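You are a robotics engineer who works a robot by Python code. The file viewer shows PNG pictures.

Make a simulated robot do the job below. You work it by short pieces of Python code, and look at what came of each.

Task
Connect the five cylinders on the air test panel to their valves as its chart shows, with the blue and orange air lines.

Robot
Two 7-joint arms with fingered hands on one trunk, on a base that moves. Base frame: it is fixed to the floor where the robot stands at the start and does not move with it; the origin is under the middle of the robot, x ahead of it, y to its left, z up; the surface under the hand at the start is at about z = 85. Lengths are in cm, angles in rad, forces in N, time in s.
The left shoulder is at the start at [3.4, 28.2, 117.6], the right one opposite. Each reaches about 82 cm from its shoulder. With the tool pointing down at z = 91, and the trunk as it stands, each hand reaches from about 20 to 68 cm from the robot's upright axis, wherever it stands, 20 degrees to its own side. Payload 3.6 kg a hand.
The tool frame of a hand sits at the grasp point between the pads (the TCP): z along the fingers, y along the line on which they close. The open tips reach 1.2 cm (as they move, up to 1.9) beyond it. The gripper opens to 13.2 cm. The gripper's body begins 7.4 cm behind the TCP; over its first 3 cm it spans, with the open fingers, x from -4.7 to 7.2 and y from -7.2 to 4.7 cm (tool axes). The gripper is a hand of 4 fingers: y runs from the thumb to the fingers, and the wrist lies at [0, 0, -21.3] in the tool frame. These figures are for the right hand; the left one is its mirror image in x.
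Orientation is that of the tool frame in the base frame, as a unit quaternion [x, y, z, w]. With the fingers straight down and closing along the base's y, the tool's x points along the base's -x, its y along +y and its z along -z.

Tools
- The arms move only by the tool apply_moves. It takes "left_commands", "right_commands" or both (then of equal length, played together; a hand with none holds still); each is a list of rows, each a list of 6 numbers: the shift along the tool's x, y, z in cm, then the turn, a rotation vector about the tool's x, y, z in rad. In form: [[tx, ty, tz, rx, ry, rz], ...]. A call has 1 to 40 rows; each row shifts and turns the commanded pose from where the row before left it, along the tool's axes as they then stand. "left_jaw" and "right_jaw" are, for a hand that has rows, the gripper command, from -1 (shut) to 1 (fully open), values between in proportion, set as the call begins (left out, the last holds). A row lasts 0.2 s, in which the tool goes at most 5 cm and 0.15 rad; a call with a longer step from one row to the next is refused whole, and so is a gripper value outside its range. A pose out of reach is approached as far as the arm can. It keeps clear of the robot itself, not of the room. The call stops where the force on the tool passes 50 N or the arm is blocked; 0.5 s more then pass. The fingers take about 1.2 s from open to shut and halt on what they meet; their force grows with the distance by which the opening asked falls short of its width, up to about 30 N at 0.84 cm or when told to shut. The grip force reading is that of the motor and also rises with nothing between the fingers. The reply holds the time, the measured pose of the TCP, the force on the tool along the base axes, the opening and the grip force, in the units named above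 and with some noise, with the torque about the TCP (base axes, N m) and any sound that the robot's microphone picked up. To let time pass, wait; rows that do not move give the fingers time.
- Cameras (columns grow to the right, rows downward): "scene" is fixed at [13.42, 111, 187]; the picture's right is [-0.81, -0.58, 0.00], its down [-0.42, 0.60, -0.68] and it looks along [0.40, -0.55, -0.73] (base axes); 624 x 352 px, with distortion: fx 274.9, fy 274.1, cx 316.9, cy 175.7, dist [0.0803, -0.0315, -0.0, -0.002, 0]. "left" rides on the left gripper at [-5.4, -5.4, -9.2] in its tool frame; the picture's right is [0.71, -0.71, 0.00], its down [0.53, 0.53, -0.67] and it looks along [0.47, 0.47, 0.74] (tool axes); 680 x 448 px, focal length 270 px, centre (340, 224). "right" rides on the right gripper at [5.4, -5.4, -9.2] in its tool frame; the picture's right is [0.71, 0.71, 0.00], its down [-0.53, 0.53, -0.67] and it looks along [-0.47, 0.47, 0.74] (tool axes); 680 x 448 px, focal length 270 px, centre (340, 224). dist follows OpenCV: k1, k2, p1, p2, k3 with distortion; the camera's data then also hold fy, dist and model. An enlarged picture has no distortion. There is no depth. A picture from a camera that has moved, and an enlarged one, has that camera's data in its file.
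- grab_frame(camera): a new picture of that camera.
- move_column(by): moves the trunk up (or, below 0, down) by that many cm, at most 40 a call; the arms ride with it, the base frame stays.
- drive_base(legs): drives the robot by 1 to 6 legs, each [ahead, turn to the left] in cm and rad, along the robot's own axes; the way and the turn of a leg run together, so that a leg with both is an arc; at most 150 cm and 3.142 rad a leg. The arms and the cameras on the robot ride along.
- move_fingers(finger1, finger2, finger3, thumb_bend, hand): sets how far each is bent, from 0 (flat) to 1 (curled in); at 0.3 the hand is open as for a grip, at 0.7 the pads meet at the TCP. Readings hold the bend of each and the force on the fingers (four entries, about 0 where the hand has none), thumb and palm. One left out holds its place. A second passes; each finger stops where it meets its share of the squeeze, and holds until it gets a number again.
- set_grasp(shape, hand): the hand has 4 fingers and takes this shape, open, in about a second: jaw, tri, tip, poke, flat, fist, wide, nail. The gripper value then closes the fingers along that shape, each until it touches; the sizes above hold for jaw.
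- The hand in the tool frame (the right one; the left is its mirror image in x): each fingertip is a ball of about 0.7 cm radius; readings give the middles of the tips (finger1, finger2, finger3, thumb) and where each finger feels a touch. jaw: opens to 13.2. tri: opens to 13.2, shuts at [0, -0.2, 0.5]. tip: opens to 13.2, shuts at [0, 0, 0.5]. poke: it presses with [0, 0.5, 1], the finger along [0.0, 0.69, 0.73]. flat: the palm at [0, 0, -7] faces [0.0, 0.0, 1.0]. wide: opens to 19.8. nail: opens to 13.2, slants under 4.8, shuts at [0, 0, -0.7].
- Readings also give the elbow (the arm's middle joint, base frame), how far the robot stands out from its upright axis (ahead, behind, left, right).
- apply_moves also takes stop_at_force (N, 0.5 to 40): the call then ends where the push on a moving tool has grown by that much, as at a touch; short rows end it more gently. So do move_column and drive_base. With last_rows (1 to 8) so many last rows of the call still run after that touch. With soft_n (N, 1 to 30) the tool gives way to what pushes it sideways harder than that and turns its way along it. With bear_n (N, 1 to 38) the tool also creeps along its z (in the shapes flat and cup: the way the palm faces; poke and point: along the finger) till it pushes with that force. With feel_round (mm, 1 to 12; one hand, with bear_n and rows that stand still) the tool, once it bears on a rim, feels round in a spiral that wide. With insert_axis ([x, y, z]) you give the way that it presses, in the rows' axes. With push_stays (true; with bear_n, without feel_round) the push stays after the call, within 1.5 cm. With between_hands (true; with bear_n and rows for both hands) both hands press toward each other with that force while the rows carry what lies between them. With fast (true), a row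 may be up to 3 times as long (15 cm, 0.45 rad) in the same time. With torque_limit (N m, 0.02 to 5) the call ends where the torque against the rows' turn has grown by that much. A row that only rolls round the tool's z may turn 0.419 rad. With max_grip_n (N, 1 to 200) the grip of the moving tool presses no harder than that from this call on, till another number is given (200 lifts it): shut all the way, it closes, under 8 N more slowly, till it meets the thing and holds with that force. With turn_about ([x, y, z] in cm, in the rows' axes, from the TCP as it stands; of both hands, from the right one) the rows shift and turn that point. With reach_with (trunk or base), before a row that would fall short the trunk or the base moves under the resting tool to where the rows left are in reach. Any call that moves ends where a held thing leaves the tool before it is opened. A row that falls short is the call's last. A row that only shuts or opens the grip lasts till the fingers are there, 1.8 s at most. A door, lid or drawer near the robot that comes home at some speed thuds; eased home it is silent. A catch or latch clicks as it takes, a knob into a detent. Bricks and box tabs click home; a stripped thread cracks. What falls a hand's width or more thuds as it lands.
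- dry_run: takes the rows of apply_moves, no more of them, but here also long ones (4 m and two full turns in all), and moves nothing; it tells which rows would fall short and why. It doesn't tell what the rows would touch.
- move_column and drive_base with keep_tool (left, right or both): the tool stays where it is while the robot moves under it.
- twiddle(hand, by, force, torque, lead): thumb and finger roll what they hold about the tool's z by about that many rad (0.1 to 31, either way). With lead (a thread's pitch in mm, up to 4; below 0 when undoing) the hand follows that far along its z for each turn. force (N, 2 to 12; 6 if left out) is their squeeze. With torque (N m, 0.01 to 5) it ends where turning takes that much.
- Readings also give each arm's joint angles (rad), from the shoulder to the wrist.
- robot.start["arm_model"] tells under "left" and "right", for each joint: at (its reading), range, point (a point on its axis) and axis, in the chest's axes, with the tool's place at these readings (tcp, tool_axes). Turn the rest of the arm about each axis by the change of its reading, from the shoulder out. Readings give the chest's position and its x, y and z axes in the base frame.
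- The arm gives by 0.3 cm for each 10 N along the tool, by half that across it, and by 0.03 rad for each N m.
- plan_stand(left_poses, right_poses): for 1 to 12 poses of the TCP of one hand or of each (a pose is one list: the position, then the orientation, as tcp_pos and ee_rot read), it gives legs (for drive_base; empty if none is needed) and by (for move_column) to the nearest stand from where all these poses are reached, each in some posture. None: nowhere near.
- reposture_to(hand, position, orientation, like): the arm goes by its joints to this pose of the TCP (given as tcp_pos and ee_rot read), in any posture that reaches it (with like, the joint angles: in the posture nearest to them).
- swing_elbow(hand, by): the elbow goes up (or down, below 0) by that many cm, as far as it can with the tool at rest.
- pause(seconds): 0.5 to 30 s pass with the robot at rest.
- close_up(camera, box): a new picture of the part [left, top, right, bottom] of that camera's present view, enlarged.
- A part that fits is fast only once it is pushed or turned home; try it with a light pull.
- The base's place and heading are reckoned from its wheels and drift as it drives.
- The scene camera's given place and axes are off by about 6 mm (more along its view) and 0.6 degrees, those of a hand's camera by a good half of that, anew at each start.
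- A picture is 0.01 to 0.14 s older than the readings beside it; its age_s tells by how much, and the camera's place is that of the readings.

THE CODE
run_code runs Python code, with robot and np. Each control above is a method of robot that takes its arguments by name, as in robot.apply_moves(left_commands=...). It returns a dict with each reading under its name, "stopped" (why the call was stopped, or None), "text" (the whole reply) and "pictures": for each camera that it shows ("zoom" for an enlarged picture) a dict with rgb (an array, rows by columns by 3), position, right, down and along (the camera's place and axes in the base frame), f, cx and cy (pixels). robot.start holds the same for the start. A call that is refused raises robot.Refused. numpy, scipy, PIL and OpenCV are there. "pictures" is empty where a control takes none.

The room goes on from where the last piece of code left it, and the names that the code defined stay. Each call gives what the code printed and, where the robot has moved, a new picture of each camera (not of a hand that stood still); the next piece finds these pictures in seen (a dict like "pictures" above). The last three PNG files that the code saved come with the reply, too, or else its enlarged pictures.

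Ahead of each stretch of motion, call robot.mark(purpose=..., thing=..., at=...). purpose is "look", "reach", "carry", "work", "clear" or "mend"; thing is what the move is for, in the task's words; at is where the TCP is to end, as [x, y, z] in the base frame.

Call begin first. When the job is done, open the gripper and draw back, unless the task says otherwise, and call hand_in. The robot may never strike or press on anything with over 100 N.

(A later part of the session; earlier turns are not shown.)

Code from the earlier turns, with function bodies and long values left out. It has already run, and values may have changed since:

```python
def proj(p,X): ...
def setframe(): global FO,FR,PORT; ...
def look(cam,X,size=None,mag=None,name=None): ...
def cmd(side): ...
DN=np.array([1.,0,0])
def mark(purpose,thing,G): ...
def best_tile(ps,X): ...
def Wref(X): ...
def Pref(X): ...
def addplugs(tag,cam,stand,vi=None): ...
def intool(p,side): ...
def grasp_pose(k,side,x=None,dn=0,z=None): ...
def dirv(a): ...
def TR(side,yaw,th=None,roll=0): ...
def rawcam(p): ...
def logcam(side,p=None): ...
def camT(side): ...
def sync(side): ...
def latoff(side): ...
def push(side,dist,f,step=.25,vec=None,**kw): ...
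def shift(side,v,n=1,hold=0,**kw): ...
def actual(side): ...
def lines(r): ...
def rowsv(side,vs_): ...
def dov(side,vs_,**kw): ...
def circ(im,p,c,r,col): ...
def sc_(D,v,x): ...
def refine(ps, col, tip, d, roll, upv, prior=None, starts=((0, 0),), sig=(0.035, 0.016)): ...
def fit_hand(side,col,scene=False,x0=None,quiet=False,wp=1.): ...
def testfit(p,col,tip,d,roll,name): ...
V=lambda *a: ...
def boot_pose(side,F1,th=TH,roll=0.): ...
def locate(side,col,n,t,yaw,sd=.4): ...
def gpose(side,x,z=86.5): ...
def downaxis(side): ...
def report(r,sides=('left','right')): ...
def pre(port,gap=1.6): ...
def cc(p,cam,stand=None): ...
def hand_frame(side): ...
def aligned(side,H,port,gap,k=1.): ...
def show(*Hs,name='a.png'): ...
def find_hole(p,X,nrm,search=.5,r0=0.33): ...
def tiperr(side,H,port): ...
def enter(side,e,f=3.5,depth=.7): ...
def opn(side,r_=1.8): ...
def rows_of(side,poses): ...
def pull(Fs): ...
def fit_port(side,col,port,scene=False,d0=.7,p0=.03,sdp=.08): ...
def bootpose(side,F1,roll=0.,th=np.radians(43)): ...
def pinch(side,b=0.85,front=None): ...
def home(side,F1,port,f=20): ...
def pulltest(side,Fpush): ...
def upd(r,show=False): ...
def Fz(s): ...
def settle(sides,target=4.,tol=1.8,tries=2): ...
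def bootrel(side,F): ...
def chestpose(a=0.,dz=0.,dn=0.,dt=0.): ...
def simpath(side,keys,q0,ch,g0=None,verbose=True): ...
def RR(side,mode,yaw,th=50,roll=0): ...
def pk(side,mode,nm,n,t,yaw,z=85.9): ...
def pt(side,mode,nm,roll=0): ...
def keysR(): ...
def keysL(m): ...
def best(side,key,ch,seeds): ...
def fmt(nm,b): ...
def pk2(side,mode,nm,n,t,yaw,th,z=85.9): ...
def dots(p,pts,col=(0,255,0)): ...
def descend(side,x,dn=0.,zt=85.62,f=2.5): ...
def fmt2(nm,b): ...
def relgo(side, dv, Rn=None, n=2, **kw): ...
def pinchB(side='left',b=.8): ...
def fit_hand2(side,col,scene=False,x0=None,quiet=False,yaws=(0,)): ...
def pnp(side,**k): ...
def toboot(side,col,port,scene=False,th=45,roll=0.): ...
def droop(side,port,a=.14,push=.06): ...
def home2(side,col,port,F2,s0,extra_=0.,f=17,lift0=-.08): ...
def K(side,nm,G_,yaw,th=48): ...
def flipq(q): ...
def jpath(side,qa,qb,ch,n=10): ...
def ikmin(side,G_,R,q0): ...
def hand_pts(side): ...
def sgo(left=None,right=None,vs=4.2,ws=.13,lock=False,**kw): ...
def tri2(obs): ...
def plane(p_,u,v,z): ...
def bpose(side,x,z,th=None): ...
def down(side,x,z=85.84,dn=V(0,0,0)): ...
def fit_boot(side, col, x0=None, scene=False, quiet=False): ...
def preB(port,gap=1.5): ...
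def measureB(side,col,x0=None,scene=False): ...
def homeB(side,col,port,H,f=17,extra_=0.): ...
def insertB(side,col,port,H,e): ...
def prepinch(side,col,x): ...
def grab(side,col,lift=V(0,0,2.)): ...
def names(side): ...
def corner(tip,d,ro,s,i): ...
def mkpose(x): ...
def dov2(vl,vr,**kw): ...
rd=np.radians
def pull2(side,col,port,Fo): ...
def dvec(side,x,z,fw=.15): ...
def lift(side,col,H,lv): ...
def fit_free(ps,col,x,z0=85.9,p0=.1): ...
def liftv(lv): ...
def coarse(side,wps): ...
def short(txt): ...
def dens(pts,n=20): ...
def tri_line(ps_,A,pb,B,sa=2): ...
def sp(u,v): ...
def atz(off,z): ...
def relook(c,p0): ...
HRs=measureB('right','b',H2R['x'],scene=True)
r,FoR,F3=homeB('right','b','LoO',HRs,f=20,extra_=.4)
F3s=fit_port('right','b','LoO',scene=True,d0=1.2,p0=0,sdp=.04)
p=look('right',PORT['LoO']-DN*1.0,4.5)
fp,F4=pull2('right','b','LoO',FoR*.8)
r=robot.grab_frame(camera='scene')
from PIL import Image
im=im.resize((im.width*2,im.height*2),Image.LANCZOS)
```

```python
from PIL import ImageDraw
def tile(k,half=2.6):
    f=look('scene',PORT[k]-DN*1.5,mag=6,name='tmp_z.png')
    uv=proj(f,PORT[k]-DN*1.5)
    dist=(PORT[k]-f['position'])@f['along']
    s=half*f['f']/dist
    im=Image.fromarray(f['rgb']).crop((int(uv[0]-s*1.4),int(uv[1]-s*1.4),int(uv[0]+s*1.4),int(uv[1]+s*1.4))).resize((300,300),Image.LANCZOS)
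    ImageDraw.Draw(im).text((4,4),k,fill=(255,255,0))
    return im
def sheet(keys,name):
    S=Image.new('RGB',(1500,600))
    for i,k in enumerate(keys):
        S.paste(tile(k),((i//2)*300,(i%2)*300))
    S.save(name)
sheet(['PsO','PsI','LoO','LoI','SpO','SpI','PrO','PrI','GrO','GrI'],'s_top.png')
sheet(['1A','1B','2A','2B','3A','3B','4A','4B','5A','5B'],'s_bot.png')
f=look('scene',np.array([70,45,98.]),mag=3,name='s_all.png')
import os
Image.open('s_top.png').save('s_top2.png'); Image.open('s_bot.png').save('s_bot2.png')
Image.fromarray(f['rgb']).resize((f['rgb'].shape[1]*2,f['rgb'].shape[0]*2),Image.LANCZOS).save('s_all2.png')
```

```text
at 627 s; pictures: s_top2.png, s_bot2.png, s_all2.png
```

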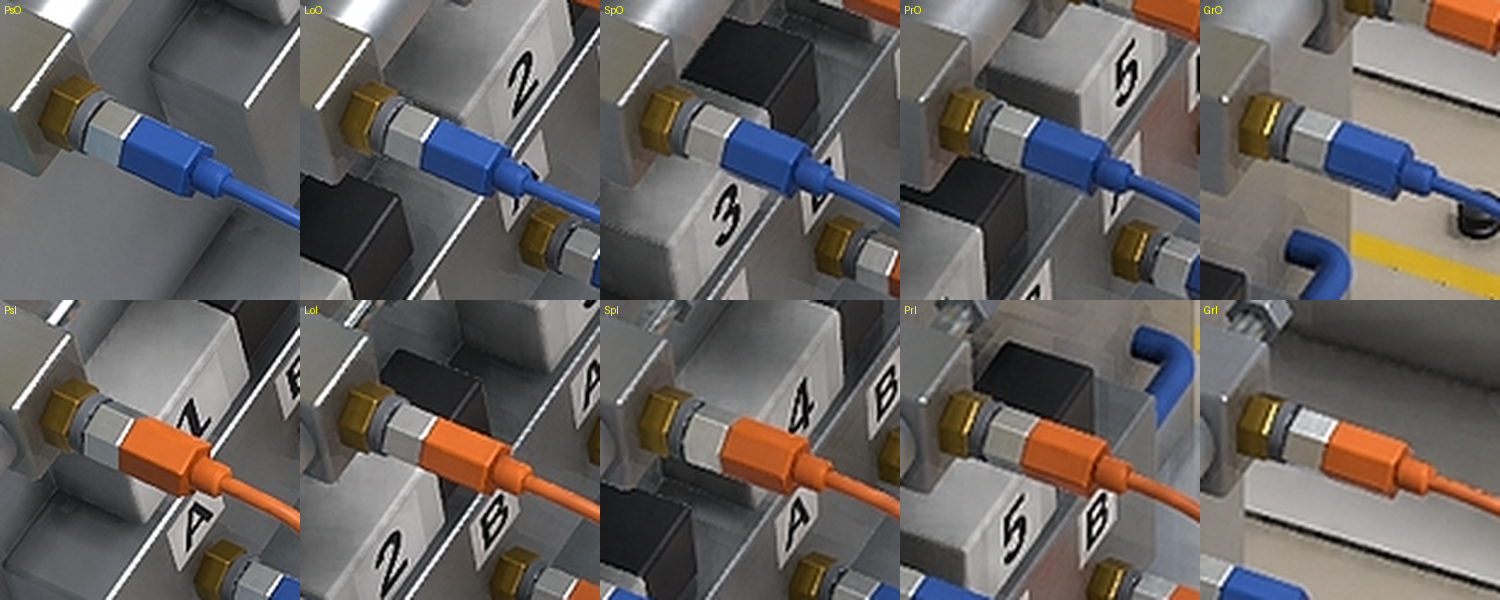

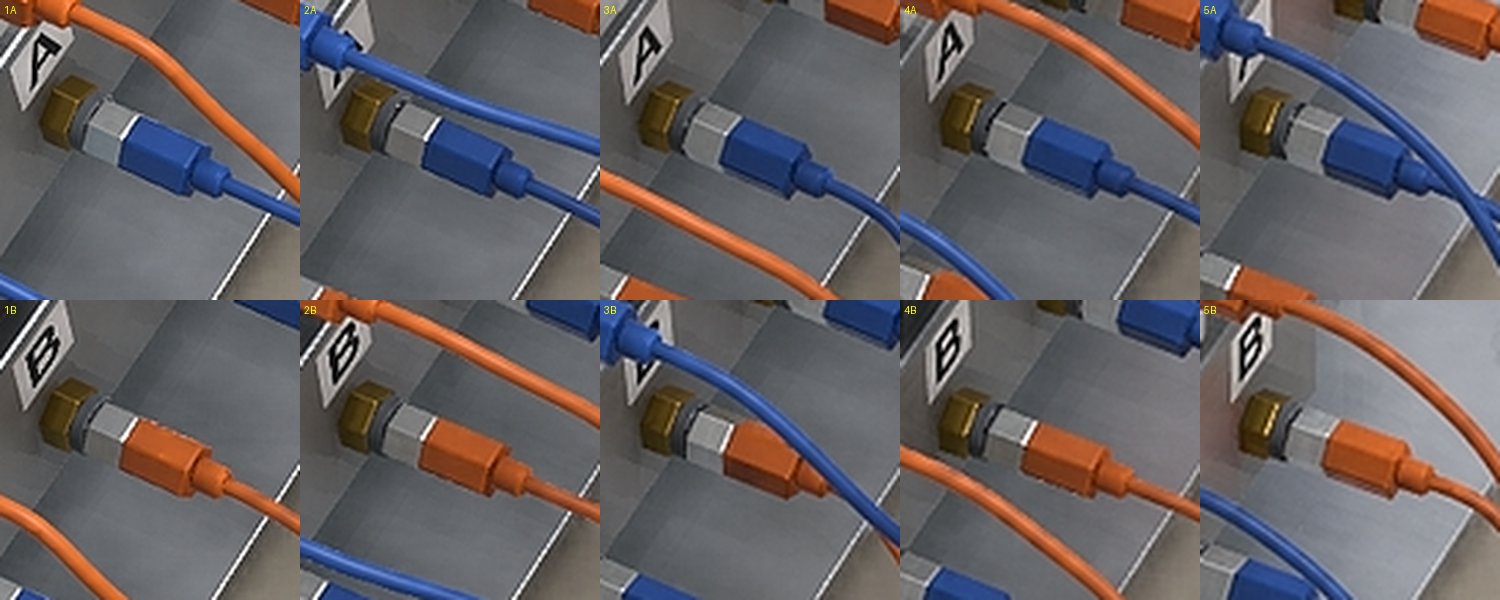

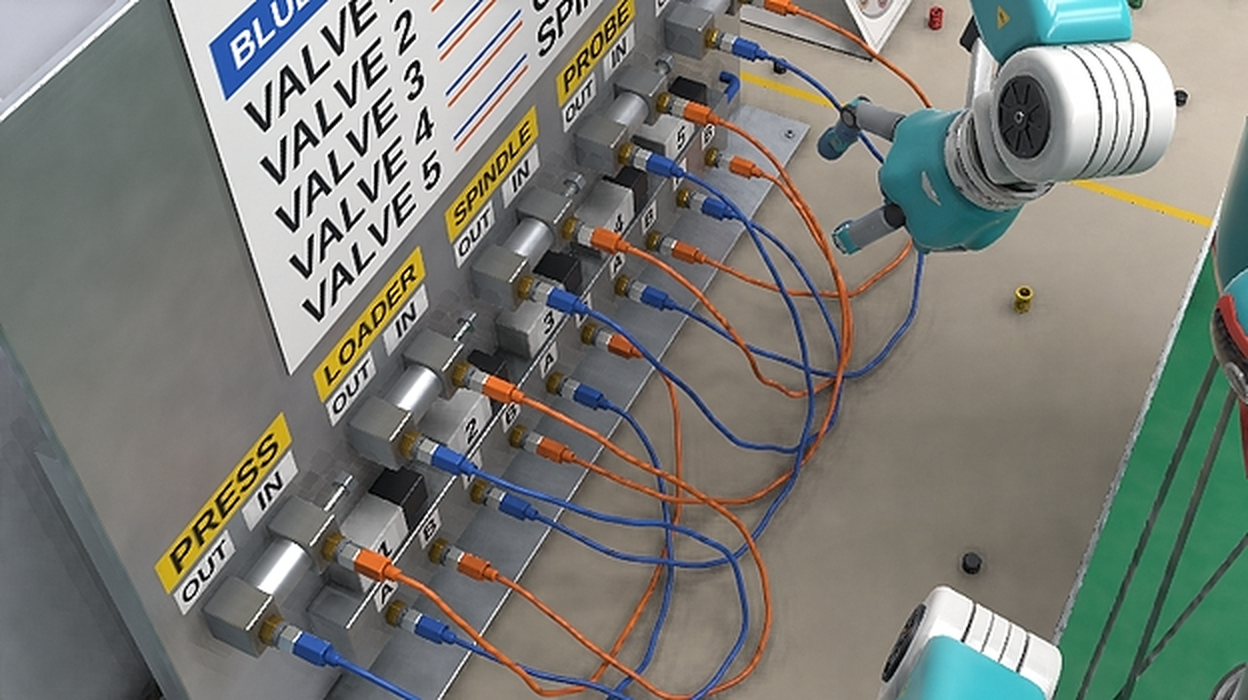

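```python
a=robot.start['pictures']['scene']['rgb']; b=robot.grab_frame(camera='scene')['pictures']['scene']['rgb']
box=(200,60,440,345)
A=Image.fromarray(a).crop(box).resize((720,855),Image.LANCZOS); B=Image.fromarray(b).crop(box).resize((720,855),Image.LANCZOS)
S=Image.new('RGB',(1440,855)); S.paste(A,(0,0)); S.paste(B,(720,0)); S.save('cmp.png')
```

```text
at 627 s; pictures: cmp.png
```

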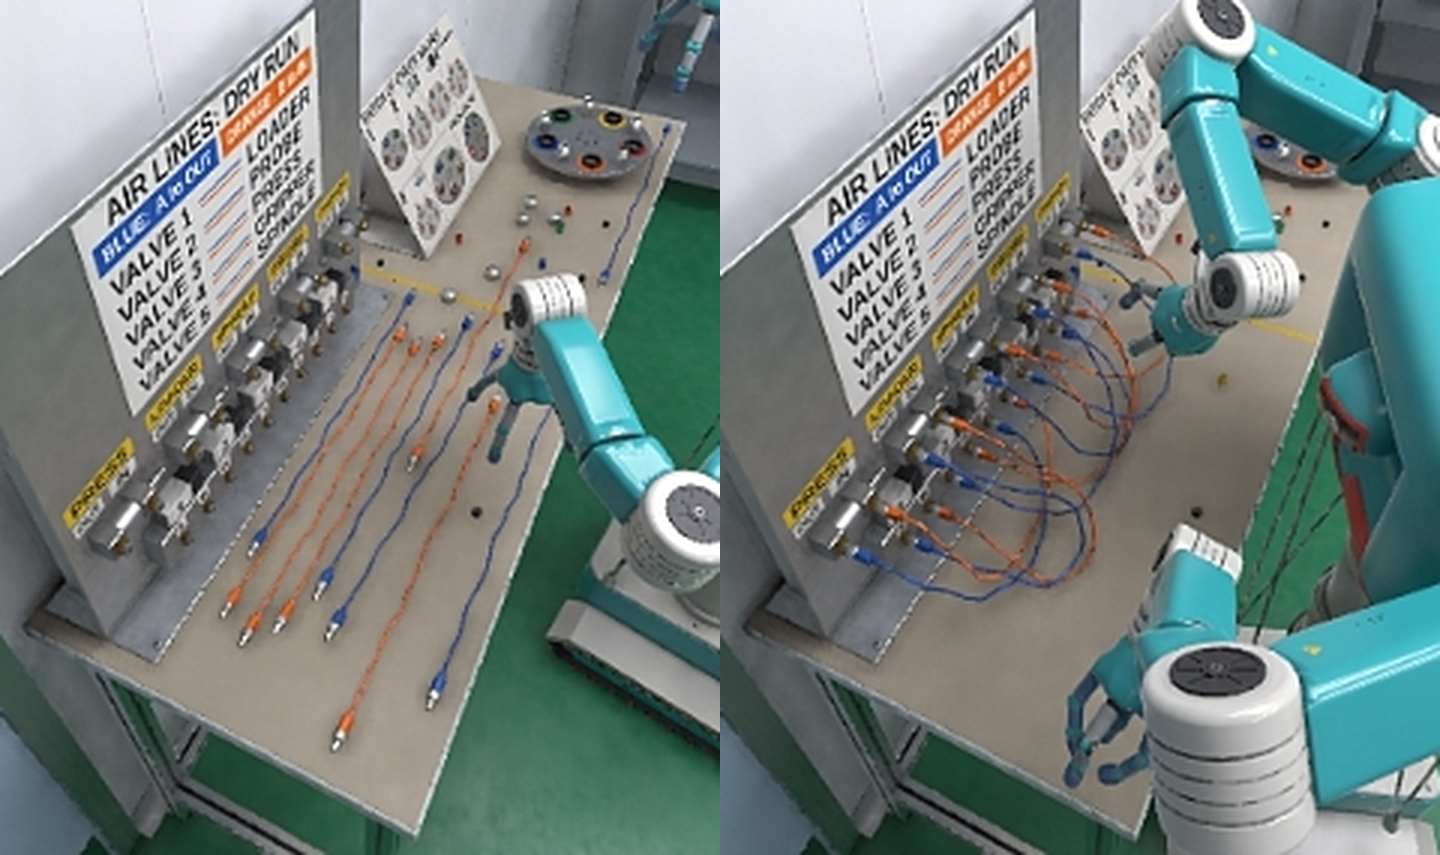

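Request:
hand_in()

```text
Handed in.
```

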